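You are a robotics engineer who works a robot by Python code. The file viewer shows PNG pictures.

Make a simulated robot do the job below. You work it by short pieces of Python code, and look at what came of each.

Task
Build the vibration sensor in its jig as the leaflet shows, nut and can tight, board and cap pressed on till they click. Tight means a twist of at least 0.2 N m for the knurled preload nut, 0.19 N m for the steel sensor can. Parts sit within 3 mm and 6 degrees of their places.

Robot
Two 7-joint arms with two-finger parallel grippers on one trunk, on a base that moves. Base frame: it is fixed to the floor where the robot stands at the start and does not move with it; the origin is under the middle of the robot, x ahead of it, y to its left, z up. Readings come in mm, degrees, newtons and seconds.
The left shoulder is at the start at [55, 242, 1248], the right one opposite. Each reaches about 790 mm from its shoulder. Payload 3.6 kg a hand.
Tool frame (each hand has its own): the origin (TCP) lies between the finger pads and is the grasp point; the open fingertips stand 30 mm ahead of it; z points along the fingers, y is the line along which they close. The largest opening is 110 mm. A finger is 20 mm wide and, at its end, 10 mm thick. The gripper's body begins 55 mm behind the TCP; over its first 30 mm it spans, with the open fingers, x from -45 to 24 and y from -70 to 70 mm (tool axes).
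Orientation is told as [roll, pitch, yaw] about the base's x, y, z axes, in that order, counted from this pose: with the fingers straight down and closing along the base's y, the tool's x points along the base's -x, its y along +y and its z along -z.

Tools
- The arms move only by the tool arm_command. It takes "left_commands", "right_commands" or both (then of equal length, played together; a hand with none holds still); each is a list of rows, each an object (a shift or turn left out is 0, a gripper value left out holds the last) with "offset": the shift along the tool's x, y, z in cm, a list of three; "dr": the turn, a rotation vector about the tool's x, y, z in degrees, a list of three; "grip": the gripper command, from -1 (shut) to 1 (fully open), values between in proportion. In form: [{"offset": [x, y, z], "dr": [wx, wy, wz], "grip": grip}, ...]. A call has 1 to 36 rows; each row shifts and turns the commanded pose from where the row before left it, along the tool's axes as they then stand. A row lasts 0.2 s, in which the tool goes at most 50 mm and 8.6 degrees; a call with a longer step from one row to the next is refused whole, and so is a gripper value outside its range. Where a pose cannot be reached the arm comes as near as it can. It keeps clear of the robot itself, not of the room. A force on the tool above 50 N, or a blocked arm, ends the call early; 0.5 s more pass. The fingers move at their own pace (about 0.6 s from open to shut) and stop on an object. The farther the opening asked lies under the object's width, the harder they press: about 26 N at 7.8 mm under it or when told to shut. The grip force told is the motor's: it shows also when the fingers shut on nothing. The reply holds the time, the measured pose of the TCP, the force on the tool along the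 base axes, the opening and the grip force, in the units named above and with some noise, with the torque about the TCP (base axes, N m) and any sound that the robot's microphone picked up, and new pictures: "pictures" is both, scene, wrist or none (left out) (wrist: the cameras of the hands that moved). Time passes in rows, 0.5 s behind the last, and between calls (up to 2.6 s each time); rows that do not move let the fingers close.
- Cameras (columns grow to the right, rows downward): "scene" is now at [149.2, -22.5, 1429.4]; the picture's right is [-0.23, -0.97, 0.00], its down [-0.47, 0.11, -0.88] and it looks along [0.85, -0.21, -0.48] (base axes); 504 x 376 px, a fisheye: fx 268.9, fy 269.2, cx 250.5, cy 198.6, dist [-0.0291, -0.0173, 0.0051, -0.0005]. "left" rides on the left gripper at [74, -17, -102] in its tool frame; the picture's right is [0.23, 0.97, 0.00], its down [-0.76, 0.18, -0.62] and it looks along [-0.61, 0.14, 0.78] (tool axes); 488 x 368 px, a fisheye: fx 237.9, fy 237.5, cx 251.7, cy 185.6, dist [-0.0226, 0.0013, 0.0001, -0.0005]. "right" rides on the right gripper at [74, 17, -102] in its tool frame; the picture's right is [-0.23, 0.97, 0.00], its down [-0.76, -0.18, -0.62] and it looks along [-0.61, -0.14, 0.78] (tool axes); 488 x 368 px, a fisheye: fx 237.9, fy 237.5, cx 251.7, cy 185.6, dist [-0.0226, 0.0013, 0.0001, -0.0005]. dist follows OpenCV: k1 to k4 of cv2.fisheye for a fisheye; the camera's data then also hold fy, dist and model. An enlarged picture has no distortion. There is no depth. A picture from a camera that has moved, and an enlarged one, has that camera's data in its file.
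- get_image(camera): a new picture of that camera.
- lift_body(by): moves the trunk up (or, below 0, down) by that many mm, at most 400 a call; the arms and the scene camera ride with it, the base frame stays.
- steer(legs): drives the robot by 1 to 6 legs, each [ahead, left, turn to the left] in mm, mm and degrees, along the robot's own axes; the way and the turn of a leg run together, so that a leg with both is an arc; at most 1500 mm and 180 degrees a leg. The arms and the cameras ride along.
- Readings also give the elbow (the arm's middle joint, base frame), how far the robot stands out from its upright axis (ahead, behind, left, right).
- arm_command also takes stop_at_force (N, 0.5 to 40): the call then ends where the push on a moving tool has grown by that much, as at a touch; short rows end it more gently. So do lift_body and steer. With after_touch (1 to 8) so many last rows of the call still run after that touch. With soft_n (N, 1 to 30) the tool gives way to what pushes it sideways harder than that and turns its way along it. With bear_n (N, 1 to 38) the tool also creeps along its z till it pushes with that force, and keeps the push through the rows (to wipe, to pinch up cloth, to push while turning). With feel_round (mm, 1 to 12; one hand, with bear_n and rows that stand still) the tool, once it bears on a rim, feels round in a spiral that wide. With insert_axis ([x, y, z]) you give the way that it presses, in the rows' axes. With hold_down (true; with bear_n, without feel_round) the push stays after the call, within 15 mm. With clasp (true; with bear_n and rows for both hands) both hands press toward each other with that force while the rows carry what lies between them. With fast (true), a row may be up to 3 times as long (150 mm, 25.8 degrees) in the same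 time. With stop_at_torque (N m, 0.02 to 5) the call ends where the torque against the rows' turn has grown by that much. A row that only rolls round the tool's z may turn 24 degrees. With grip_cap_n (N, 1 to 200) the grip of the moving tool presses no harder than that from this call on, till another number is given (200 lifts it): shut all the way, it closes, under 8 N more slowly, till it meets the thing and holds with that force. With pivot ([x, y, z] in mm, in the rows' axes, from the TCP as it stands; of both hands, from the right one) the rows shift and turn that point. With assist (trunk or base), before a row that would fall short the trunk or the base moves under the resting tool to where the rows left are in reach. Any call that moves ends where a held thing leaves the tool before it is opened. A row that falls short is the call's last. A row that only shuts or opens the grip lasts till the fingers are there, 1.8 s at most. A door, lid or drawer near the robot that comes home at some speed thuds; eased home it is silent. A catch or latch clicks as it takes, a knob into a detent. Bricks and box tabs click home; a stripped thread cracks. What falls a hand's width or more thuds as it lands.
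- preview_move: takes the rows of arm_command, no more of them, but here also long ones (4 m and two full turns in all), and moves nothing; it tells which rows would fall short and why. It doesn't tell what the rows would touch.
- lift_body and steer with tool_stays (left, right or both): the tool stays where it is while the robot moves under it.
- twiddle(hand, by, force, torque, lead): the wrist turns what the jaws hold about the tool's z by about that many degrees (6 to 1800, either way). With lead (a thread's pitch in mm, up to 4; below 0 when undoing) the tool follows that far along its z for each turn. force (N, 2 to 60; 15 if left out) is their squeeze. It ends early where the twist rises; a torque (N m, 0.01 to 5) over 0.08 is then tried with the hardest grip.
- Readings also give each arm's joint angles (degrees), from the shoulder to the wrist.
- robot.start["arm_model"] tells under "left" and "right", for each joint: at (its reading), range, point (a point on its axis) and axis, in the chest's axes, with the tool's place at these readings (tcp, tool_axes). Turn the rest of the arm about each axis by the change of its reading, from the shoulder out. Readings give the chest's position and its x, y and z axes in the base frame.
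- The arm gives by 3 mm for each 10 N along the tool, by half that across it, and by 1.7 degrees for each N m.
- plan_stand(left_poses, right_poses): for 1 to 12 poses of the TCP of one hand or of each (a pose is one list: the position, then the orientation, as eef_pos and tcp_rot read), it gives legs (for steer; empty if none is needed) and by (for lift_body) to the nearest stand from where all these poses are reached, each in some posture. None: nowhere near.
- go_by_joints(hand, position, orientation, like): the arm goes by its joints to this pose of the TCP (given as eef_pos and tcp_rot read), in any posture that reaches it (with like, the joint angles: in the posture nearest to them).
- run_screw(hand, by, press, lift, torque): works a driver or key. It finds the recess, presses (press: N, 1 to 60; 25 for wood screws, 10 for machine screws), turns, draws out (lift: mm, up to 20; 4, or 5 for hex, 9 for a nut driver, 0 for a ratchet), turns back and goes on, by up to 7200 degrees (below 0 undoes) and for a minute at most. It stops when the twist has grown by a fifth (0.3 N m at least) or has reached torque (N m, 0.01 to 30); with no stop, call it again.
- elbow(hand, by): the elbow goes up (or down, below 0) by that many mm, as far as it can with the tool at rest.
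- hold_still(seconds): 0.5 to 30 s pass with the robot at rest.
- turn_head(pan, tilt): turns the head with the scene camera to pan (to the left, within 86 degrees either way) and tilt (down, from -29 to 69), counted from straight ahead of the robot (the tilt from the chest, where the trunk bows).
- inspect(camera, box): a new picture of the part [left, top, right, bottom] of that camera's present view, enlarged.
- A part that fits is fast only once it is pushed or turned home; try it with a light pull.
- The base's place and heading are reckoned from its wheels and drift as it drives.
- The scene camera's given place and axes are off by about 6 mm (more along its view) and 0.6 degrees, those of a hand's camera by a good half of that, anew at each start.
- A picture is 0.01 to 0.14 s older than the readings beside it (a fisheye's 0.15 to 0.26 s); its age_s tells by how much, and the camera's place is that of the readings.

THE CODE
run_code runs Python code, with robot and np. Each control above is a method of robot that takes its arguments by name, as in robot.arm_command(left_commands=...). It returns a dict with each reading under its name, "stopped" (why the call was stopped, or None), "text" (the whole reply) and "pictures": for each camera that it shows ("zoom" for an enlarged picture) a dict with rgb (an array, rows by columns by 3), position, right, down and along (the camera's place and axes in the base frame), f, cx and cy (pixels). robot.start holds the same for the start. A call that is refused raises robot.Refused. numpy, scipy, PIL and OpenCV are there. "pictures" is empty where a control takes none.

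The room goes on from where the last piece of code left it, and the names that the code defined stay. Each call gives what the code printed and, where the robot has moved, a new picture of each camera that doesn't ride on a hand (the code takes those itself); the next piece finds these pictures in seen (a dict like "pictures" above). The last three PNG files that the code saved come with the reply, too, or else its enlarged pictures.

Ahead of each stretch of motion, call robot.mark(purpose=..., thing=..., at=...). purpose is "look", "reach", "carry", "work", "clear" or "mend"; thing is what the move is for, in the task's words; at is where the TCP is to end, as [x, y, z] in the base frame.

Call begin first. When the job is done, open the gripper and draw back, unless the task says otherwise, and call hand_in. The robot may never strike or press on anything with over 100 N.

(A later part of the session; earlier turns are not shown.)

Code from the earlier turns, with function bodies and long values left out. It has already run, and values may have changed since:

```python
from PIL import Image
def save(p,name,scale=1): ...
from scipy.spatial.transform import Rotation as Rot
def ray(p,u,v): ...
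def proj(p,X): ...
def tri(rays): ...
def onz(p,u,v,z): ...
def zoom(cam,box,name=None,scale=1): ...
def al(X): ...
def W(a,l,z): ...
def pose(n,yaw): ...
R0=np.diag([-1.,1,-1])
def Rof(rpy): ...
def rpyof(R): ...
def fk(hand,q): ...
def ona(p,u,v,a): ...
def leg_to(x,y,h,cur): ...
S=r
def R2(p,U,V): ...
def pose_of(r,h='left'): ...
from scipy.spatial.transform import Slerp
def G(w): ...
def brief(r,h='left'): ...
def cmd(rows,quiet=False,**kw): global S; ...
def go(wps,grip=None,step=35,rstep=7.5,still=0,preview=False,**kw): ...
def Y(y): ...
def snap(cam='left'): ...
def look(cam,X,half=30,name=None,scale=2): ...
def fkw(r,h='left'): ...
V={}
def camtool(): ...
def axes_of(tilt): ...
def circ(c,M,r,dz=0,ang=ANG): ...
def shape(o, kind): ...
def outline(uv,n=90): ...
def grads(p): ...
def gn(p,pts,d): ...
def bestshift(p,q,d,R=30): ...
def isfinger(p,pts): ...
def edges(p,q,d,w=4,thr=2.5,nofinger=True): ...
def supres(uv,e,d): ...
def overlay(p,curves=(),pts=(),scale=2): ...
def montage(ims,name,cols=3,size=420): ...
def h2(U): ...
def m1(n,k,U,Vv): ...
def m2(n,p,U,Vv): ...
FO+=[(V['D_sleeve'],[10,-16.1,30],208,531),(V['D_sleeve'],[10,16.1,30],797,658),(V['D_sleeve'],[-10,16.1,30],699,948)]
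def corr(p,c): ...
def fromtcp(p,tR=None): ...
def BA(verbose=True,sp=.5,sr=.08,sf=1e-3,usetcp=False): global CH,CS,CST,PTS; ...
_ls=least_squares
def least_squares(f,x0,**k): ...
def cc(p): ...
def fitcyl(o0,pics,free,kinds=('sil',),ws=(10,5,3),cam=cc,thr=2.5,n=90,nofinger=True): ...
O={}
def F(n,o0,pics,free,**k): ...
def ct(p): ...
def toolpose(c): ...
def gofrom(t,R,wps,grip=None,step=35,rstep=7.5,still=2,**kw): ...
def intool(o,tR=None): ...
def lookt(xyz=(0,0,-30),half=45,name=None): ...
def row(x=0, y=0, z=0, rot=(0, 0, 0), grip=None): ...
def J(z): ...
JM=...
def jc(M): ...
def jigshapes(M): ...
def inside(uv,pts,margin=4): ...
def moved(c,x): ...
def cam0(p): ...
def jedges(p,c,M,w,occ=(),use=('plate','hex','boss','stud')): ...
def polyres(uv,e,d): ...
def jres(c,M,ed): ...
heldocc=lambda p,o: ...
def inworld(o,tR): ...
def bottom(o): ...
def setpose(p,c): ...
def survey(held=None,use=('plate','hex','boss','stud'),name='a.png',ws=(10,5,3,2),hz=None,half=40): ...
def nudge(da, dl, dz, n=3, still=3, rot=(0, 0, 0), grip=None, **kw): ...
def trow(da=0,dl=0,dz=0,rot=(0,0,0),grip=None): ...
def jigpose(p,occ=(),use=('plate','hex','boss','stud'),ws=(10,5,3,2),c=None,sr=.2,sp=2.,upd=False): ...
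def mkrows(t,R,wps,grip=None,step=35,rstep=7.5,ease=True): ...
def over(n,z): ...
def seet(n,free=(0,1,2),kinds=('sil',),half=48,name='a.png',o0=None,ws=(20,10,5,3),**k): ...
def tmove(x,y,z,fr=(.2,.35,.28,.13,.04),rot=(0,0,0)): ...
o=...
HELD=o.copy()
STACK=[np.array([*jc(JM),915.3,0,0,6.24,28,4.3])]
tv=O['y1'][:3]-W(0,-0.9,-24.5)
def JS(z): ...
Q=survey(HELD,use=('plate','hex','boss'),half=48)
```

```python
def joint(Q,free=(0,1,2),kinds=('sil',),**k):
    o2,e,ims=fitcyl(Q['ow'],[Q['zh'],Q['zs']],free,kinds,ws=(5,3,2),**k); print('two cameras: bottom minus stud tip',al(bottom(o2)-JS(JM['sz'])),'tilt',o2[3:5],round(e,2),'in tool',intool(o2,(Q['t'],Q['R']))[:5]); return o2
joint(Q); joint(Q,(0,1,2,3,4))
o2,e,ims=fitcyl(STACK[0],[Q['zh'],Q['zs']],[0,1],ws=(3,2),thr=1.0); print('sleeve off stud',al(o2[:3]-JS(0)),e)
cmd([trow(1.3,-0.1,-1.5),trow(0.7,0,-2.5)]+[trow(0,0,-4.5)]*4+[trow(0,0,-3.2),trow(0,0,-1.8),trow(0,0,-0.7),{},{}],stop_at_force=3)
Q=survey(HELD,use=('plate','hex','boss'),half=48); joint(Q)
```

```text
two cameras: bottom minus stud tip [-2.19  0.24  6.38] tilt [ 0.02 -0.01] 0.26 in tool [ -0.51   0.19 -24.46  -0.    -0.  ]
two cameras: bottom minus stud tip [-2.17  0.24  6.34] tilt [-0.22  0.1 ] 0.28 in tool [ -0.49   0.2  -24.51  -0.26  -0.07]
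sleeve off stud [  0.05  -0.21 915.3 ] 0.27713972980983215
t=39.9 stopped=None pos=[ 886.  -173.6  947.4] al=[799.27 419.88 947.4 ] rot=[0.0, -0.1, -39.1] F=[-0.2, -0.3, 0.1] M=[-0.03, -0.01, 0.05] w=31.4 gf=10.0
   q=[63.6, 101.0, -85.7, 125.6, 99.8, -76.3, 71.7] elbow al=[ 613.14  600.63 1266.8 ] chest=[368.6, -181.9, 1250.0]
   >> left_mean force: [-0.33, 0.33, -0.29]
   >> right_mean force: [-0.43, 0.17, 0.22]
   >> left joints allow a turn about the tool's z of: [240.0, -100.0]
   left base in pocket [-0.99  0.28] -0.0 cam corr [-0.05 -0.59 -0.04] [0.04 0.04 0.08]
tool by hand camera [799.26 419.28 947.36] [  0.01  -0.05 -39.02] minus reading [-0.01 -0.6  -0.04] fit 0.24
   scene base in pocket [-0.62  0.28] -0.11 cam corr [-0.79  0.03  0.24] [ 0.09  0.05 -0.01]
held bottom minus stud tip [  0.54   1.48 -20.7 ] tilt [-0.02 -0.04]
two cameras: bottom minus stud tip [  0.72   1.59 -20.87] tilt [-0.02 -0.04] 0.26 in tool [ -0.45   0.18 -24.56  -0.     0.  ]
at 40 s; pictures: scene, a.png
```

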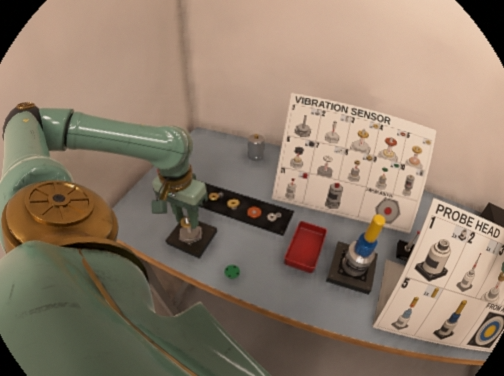

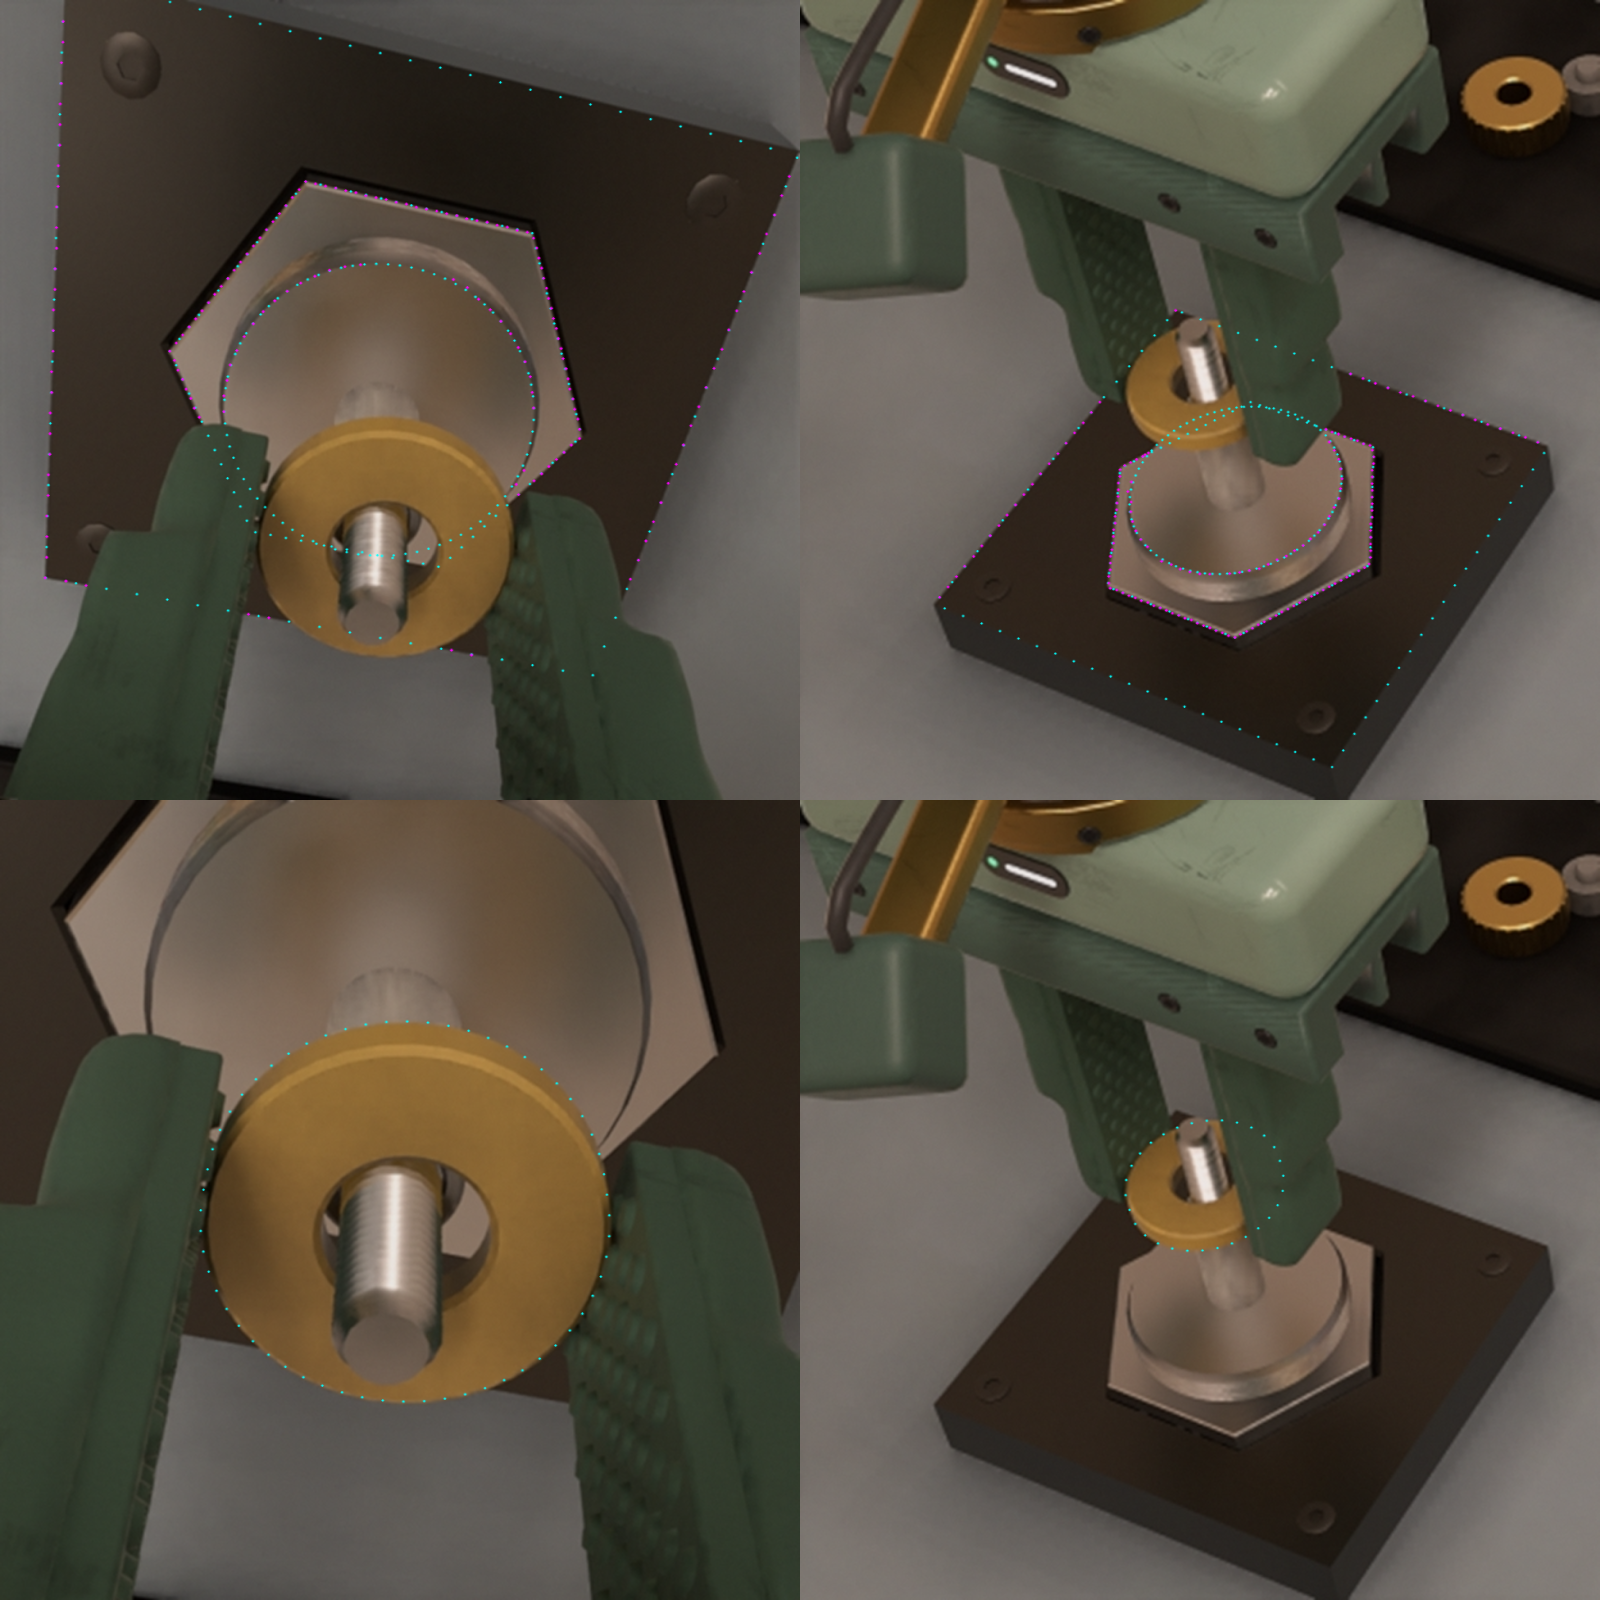

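```python
HELD[:3]=[-0.52,0.15,-24.5]; SLV=np.array([0.05,-0.2])
cmd([trow(-0.4,-1.1,-0.7),trow(-0.2,-0.55,-0.7),{},{}])
Q=survey(HELD,use=('plate','hex','boss'),half=48); off=al(bottom(Q['ow'])-JS(JM['sz']))
```

```text
t=40.8 stopped=None pos=[ 882.8 -174.6  945.3] al=[797.4  417.09 945.3 ] rot=[0.0, 0.0, -39.1] F=[-0.5, 0.1, -0.2] M=[0.01, -0.02, -0.01] w=31.4 gf=10.0
   q=[63.5, 100.7, -85.7, 125.8, 99.4, -76.3, 72.3] elbow al=[ 612.84  601.8  1264.8 ] chest=[368.6, -181.8, 1250.0]
   >> left_mean force: [0.16, -0.33, -0.25]
   >> right_mean force: [0.42, 0.29, -0.38]
   >> left joints allow a turn about the tool's z of: [240.0, -100.0]
   left base in pocket [-0.97  0.28] 0.03 cam corr [1.54 0.12 0.91] [0.01 0.01 0.1 ]
tool by hand camera [798.96 417.21 946.21] [  0.     0.02 -39.  ] minus reading [1.55 0.12 0.91] fit 0.23
   scene base in pocket [-0.66  0.28] -0.1 cam corr [-0.95 -0.07  0.31] [0.07 0.05 0.01]
held bottom minus stud tip [  0.29  -0.52 -21.97] tilt [0.01 0.01]
at 41 s; pictures: scene, a.png
```

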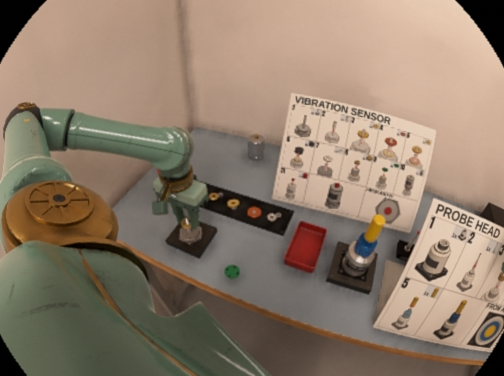

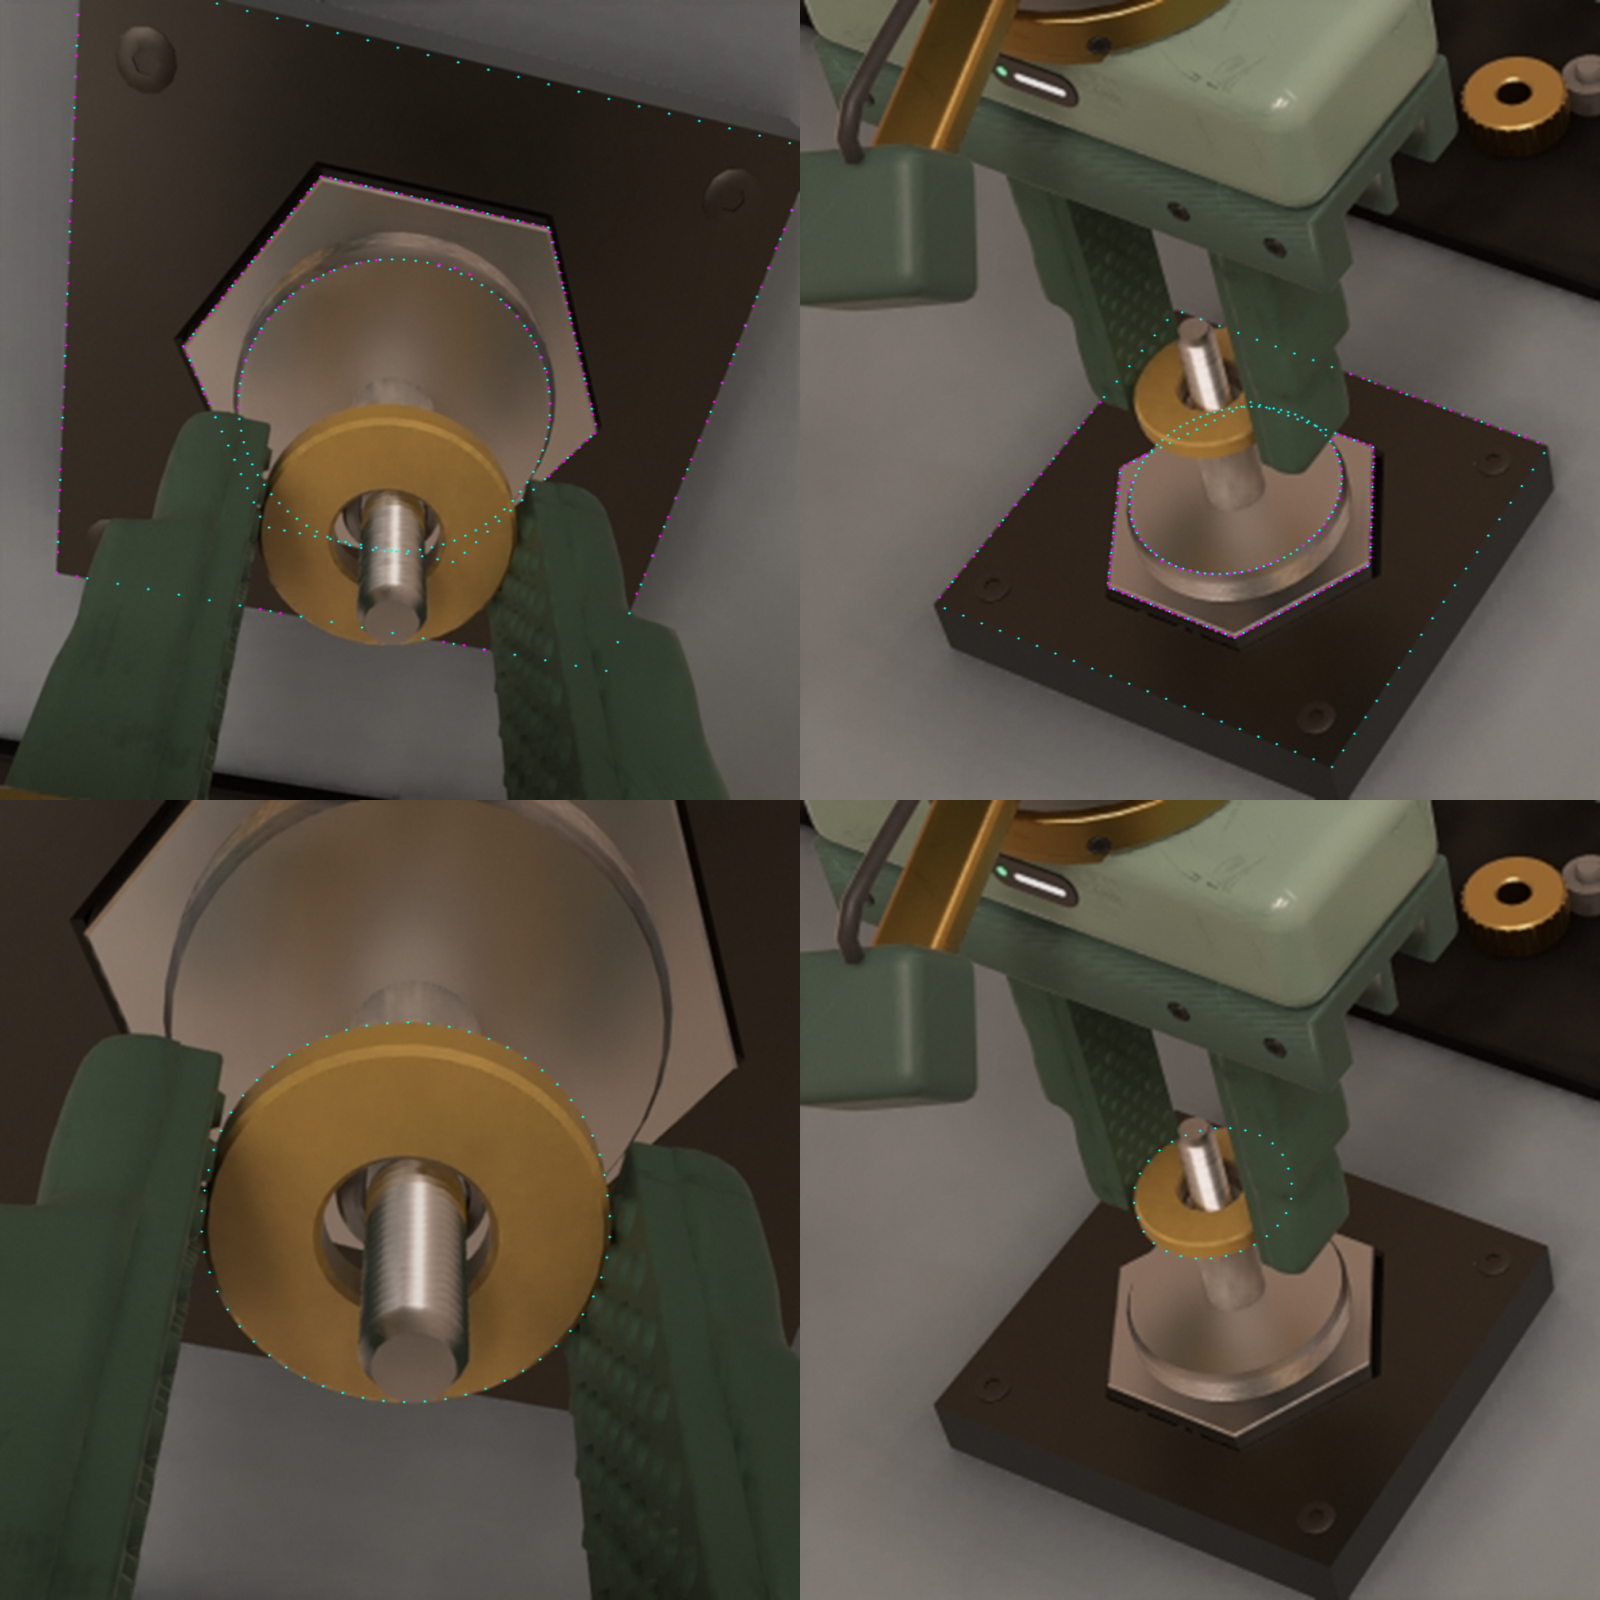

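```python
cmd([trow(-0.3,0.15,-0.5)]+[trow(0,0,-0.8)]*5+[trow(0,0,-2)]+[trow(0,-0.05,-4.5)]*4+[trow(0,0,-2.5),trow(0,0,-1.3)]+[trow(0,0,-0.8)]*5+[{},{}],stop_at_force=3)
Q=survey(HELD,use=('plate','hex','boss'),half=48)
```

```text
t=44.3 stopped=stopped in row 15 (left hand): the force on the tool changed by as much as was asked; the commanded pose now lies on the row's line, as far along as the tool got pos=[ 884.6 -174.8  919.7] al=[798.93 418.07 919.7 ] rot=[0.0, 0.0, -39.0] F=[-0.4, 0.8, 0.8] M=[0.01, 0.01, -0.08] w=31.4 gf=10.3
   q=[61.1, 98.0, -88.3, 123.3, 94.6, -71.4, 71.9] elbow al=[ 627.21  594.62 1257.4 ] chest=[368.4, -181.7, 1250.0]
   >> left joints allow a turn about the tool's z of: [240.0, -100.0]
   >> stopped in row 15 (left hand): the force on the tool changed by as much as was asked; the commanded pose now lies on the row's line, as far along as the tool got
   left base in pocket [-0.71  0.19] -0.03 cam corr [ 0.41 -1.38 -0.42] [0.18 0.09 0.02]
tool by hand camera [799.4  416.66 919.28] [  0.08   0.18 -38.98] minus reading [ 0.47 -1.41 -0.42] fit 0.23
   scene base in pocket [-0.67  0.06] 0.16 cam corr [-1.28 -0.49  1.06] [0.06 0.02 0.02]
held bottom minus stud tip [  0.4   -0.94 -48.89] tilt [0.18 0.09]
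at 44 s; pictures: scene, a.png
```

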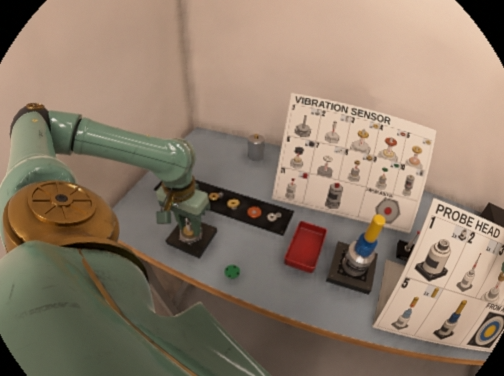

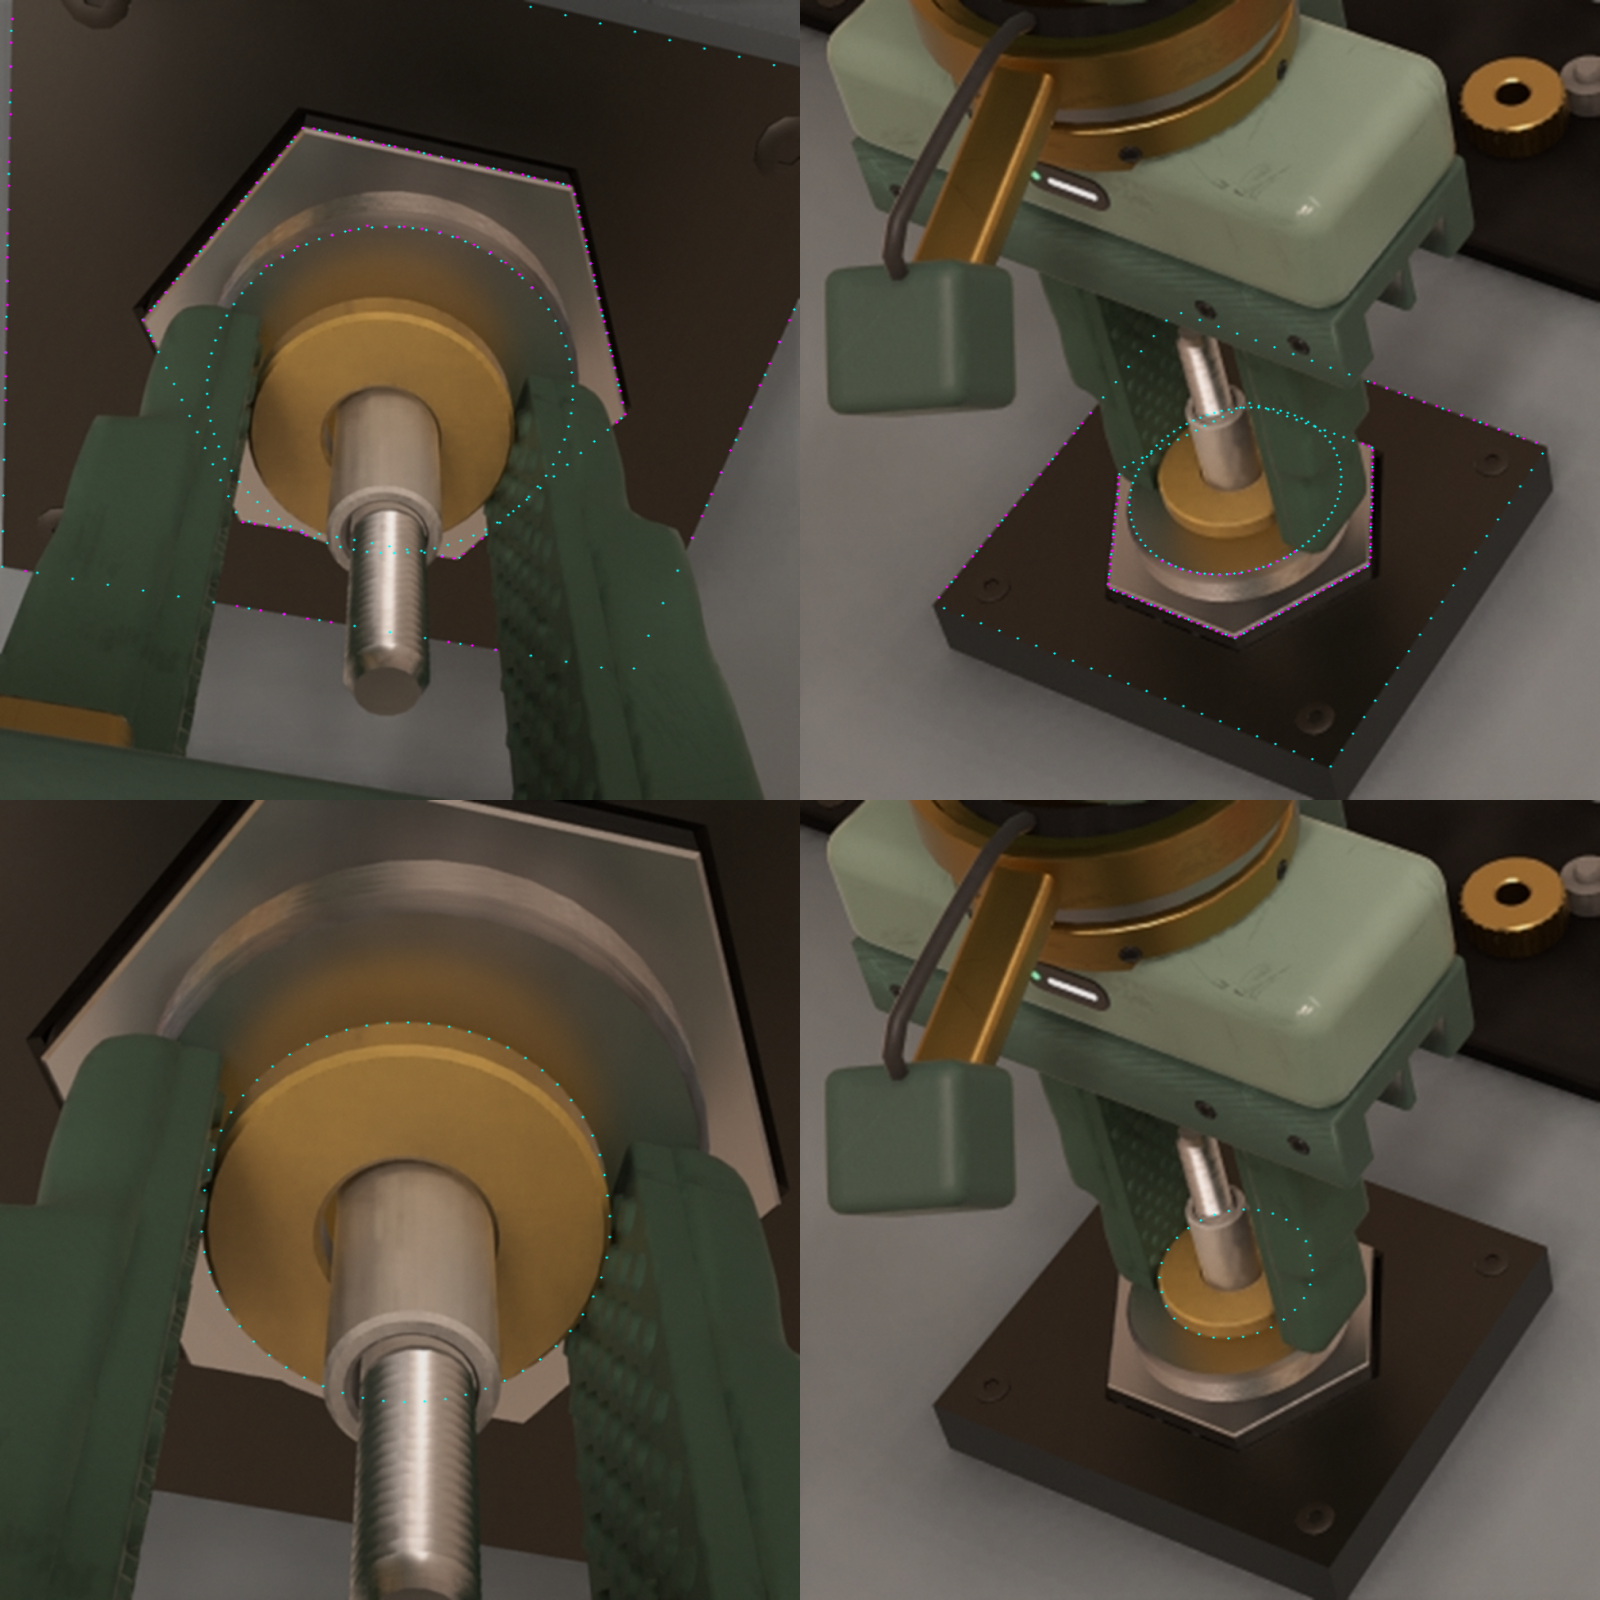

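```python
zf=Q['zh']; save(zf,'a.png',2)
FO2=[f for f in FO if f[0]['cam']=='left']
def resf(x):
    o=[]
    for p,xt,U,Vv in FO2:
        P_=R0@np.array([np.sign(xt[0])*x[4],xt[1]+np.sign(xt[1])*x[3],30.])+x[:3]
        o+=list(proj(ct(p),P_)-[h2(U),h2(Vv)])
    return np.array(o)
sol=_ls(resf,[0,0,0,0,10]); print(sol.x,sol.fun.round(1))
```

```text
[ 0.93  0.13 -1.79  0.65  9.92] [-0.6  1.5  0.2  1.1  0.7 -0.8 -0.8  2.7  0.7 -0.6 -0.9 -0.3 -0.3 -3.3 -0.7  0.5  0.1 -0.5  1.7 -1.8]
at 44 s; pictures: a.png
```

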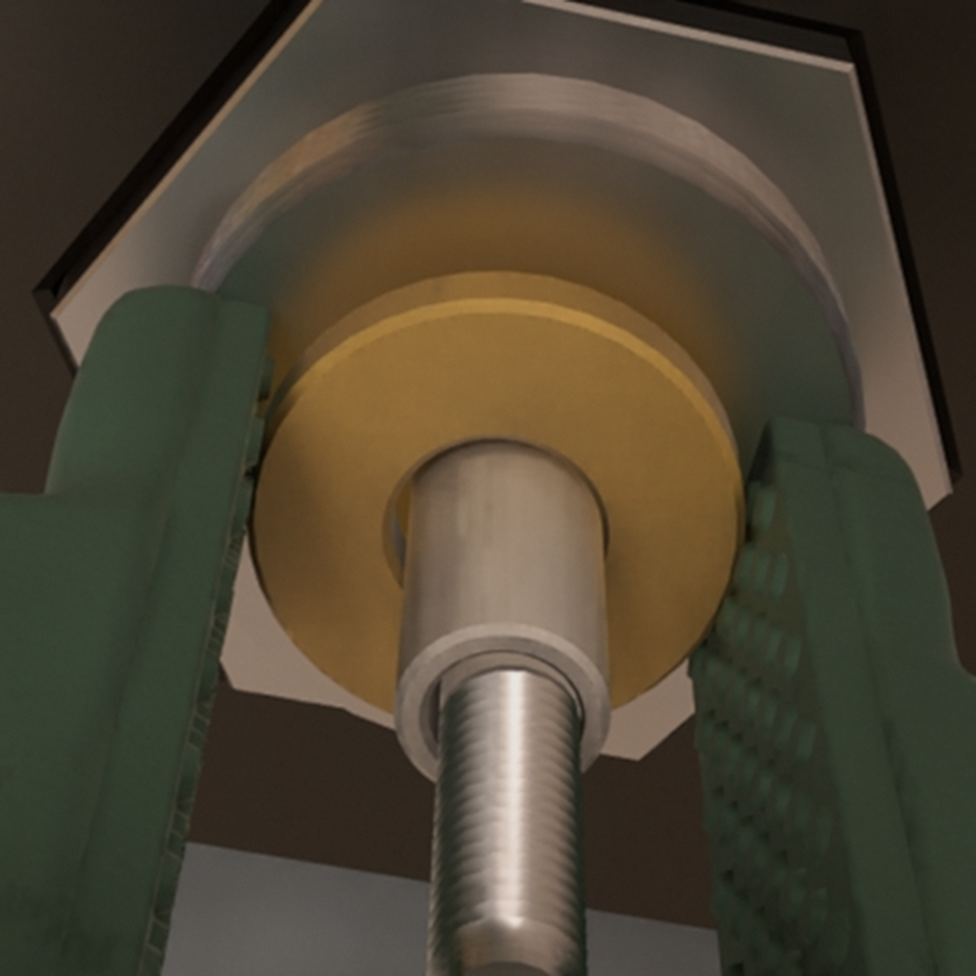

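```python
OFF=np.array([0.93,0.13,-2.0])
def overt(n,z): return np.r_[O[n][:2],z]-W(OFF[0],OFF[1],0)
robot.mark(purpose='clear',thing='first yellow ring',at=Q['t'].tolist())
cmd([trow(0,0,0.8,grip=G(50)),{'grip':G(50)}],quiet=True)
robot.mark(purpose='reach',thing='orange ring',at=overt('orange',902).tolist())
gofrom(Q['t']+[0,0,.8],pose_of(S)[1],[(W(803,417,930),Y(-39)),(W(830,409,935),Y(-39)),(W(905,330,932),Y(-39)),(overt('orange',917),Y(-39))],step=30)
O['orange'][6]=0.1
o=seet('orange',kinds=('top',)); zs=look('scene',J(905),30,'b.png')
```

```text
t=47.8 stopped=None pos=[ 915.8 -346.1  917.2] al=[930.59 304.11 917.2 ] rot=[0.1, -0.3, -39.0] F=[0.3, 0.6, 0.1] M=[0.0, 0.01, 0.01] w=50.1 gf=0.0
   q=[66.5, 68.1, -78.7, 98.0, 103.5, -90.5, 80.1] elbow al=[ 742.24  508.37 1182.  ] chest=[368.6, -181.9, 1250.0]
   >> left_mean force: [0.25, 0.03, 0.14]
   >> right_mean force: [-0.28, 0.38, -0.62]
   >> left joints allow a turn about the tool's z of: [250.0, -90.0]
orange in tool [  1.64   0.32 -42.72  -0.1    0.3   17.94   0.1    6.4 ] expected [  2.08  -0.18 -42.73] fit 0.28
at 48 s; pictures: scene, a.png, b.png
```

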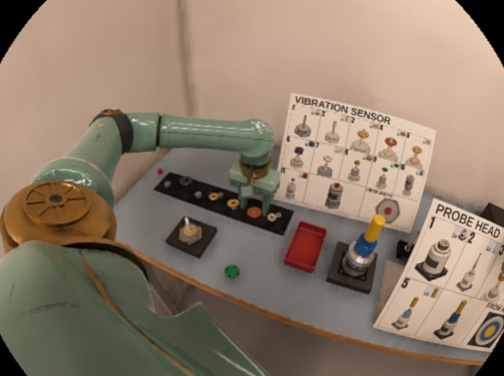

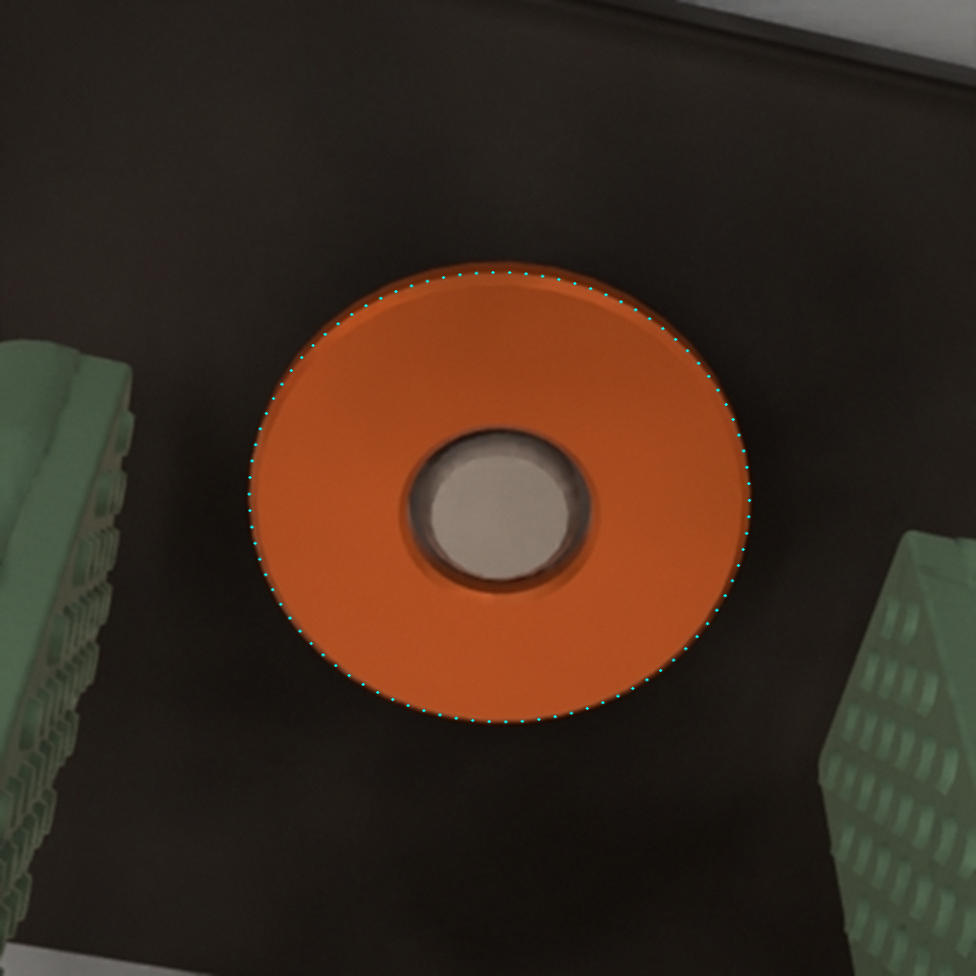

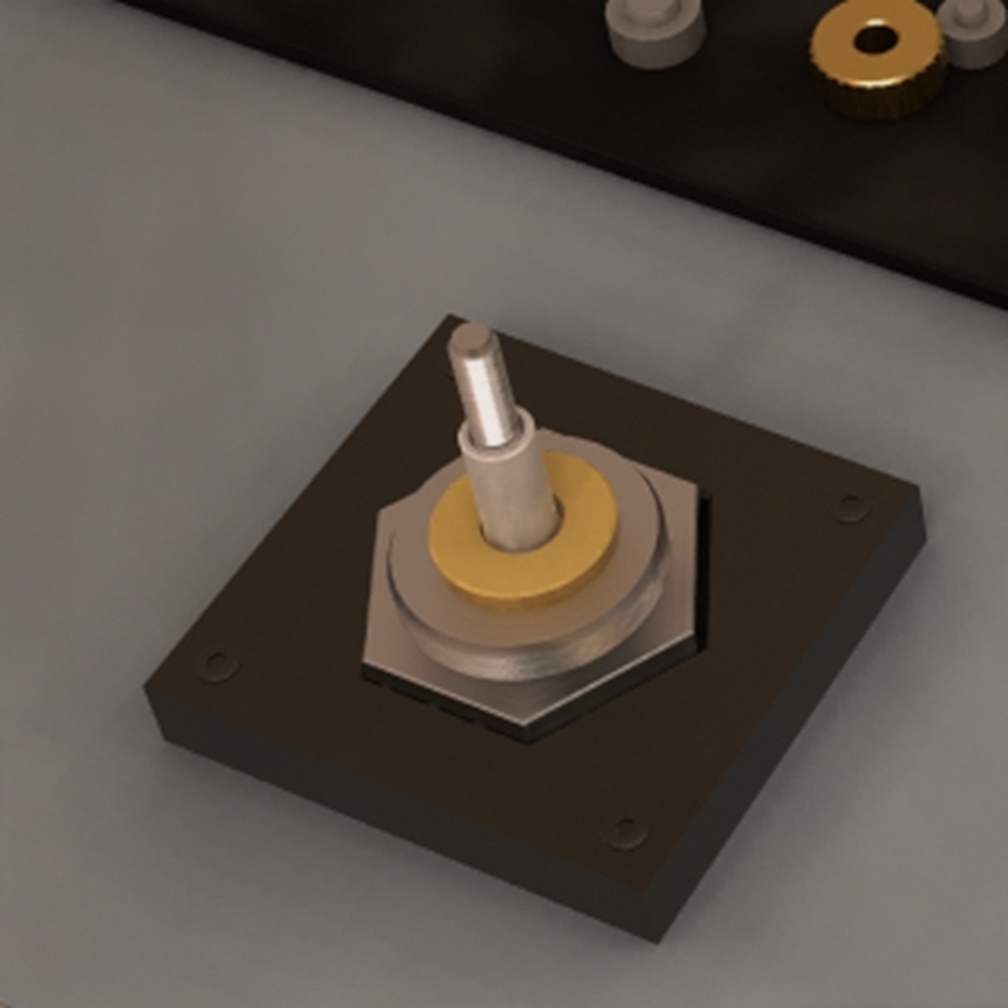

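```python
for n in ('washer','y2','orange','nut'):
    V['F_'+n]=look('left',O[n][:3],38); V['F_'+n]['st']='F'
montage([V['F_washer']['rgb'],V['F_y2']['rgb']],'c.png',2,800)
cmd(tmove(0.7,0.2,-14.8)+[{}])
o=seet('orange',o0=[0.9,0,-27.7,0,0,*O['orange'][5:]],kinds=('top',))
if abs(o[1]-.13)<1.3 and abs(o[0]-.9)<2 and abs(o[2]+27.5)<1.5:
    cmd([{'grip':-1},{},{}],grip_cap_n=12)
    o=seet('orange',o0=[o[0],0,*o[2:]],ws=(12,6,3,2),name='b.png',kinds=('top',)); seet('orange',free=(0,1,2,3,4),o0=o,ws=(4,3,2),name='b.png',kinds=('top',))
```

```text
t=49.0 stopped=None pos=[ 917.9 -345.5  902.6] al=[931.85 305.9  902.6 ] rot=[0.1, -0.3, -39.0] F=[0.8, -0.5, 0.1] M=[-0.01, 0.0, 0.0] w=50.1 gf=0.0
   q=[65.0, 67.1, -78.8, 96.0, 101.8, -88.3, 78.5] elbow al=[ 743.29  507.54 1177.3 ] chest=[368.6, -181.9, 1250.0]
   >> left joints allow a turn about the tool's z of: [250.0, -90.0]
orange in tool [ -0.74  -0.44 -29.09   0.     0.    17.94   0.1    6.4 ] expected [0.9, 0, -27.7] fit 0.38
at 49 s; pictures: scene, c.png, a.png
```

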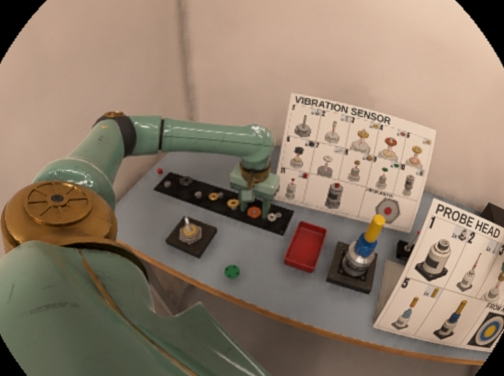

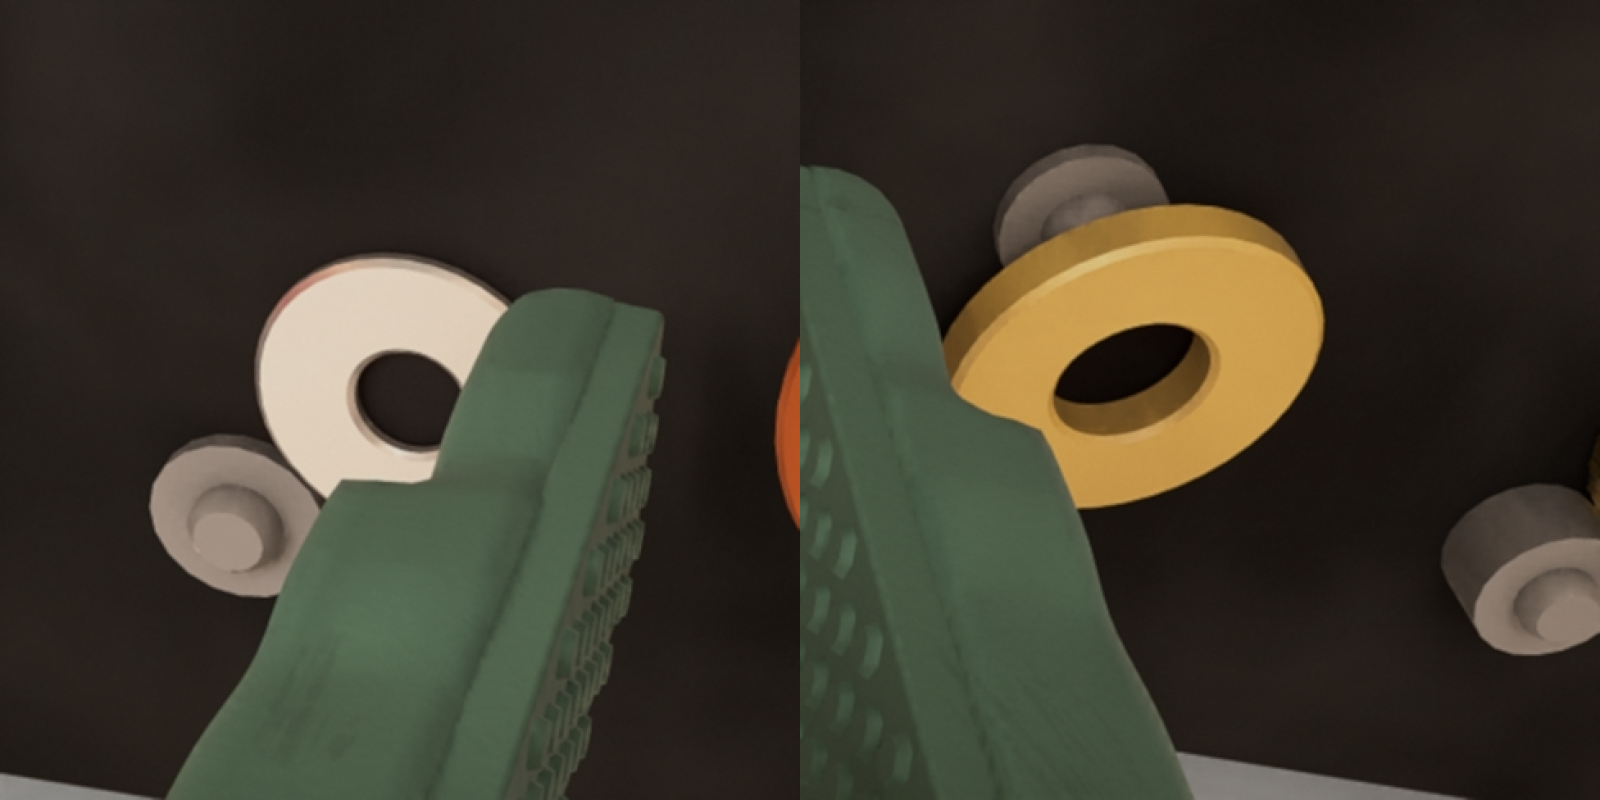

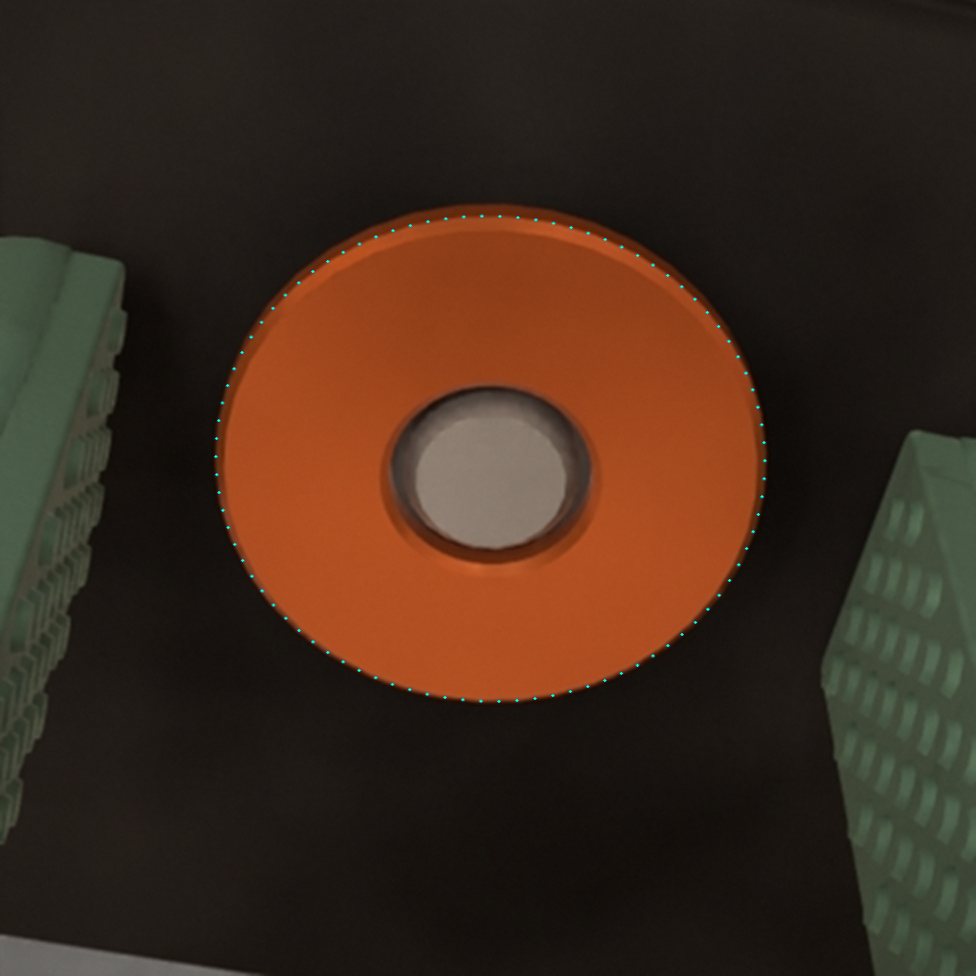

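```python
cmd([row(-1.2,-0.5,-1.5),{'grip':-1},{},{}],grip_cap_n=12)
o=seet('orange',o0=[0.5,0,-27.6,*o[3:]],ws=(12,6,3,2),name='b.png',kinds=('top',)); o5=seet('orange',free=(0,1,2,3,4),o0=o,ws=(4,3,2),name='b.png',kinds=('top',))
if np.hypot(*o5[3:5])<3 and 33<S['left_grip_width']<37:
    HELD=o.copy(); HELD[6]=1.6
    STACK.append(np.array([*jc(JM),891.7,0,0,16,4,6.6]))
    tv=O['orange'][:3]-W(*o[:3])
    robot.mark(purpose='carry',thing='orange ring',at=J(922).tolist())
    gofrom(tv,pose_of(S)[1],[(tv+[0,0,22],Y(-39)),(W(905,328,958),Y(-39)),(W(850,374,982),Y(-39)),(JS(979)-W(*o[:2],0),Y(-39))],step=28,still=2)
    Q=survey(HELD,use=('plate','hex','boss'),half=48); joint(Q,kinds=('top',))
    o2,e,ims=fitcyl(STACK[0],[Q['zh'],Q['zs']],[0,1],ws=(3,2),thr=1.0); print('sleeve off stud',al(o2[:3]-JS(0)),e)
    o2,e,ims=fitcyl(STACK[1],[Q['zh'],Q['zs']],[0,1,2],ws=(4,3,2)); print('ring 1 off stud',al(o2[:3]-JS(0)),e)
```

```text
t=51.6 stopped=None pos=[ 916.3 -346.7  902.4] al=[931.35 303.96 902.4 ] rot=[0.1, -0.2, -39.0] F=[-0.5, -1.2, 0.0] M=[-0.02, -0.03, 0.0] w=35.5 gf=9.9
   q=[66.7, 67.2, -81.4, 96.3, 102.0, -87.3, 78.6] elbow al=[ 741.68  505.23 1184.4 ] chest=[368.6, -181.9, 1250.1]
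   >> left_mean force: [0.08, -0.06, -0.08]
   >> right_mean force: [0.2, -0.13, 0.18]
   >> left joints allow a turn about the tool's z of: [250.0, -90.0]
orange in tool [  0.78   0.16 -26.3    0.     0.    17.94   0.1    6.4 ] expected [0.5, 0, -27.6] fit 0.49
orange in tool [  0.64   0.06 -26.06  -1.27   0.19  17.94   0.1    6.4 ] expected [  0.78   0.16 -26.3 ] fit 0.25
t=54.3 stopped=None pos=[ 881.5 -174.5  979. ] al=[796.33 416.36 979.  ] rot=[0.0, 0.1, -39.1] F=[0.3, -0.8, -0.1] M=[0.0, -0.02, -0.03] w=35.5 gf=10.1
   q=[65.7, 103.8, -81.9, 128.5, 105.6, -82.1, 73.0] elbow al=[ 598.14  604.61 1278.1 ] chest=[368.6, -181.8, 1250.1]
   >> left_mean force: [0.02, -0.21, -0.44]
   >> right_mean force: [-0.05, 0.02, 0.24]
   >> left joints allow a turn about the tool's z of: [240.0, -100.0]
   left base in pocket [-0.65  0.45] 0.1 cam corr [-0.43  1.05 -0.09] [-0.02  0.01  0.19]
tool by hand camera [795.9  417.42 978.91] [ -0.02   0.09 -38.91] minus reading [-0.43  1.06 -0.09] fit 0.23
   scene base in pocket [-0.37  0.53] 0.08 cam corr [-1.07 -0.11  0.47] [0.04 0.12 0.02]
held bottom minus stud tip [-1.82 -0.48 11.32] tilt [0.05 0.08]
two cameras: bottom minus stud tip [-1.66 -0.51 11.18] tilt [0.05 0.08] 0.53 in tool [  0.94   0.13 -26.44   0.    -0.  ]
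sleeve off stud [  0.16   0.19 915.3 ] 0.30964818730848265
ring 1 off stud [  0.37  -0.31 890.95] 0.25240531800687904
at 54 s; pictures: scene, b.png, a.png
```

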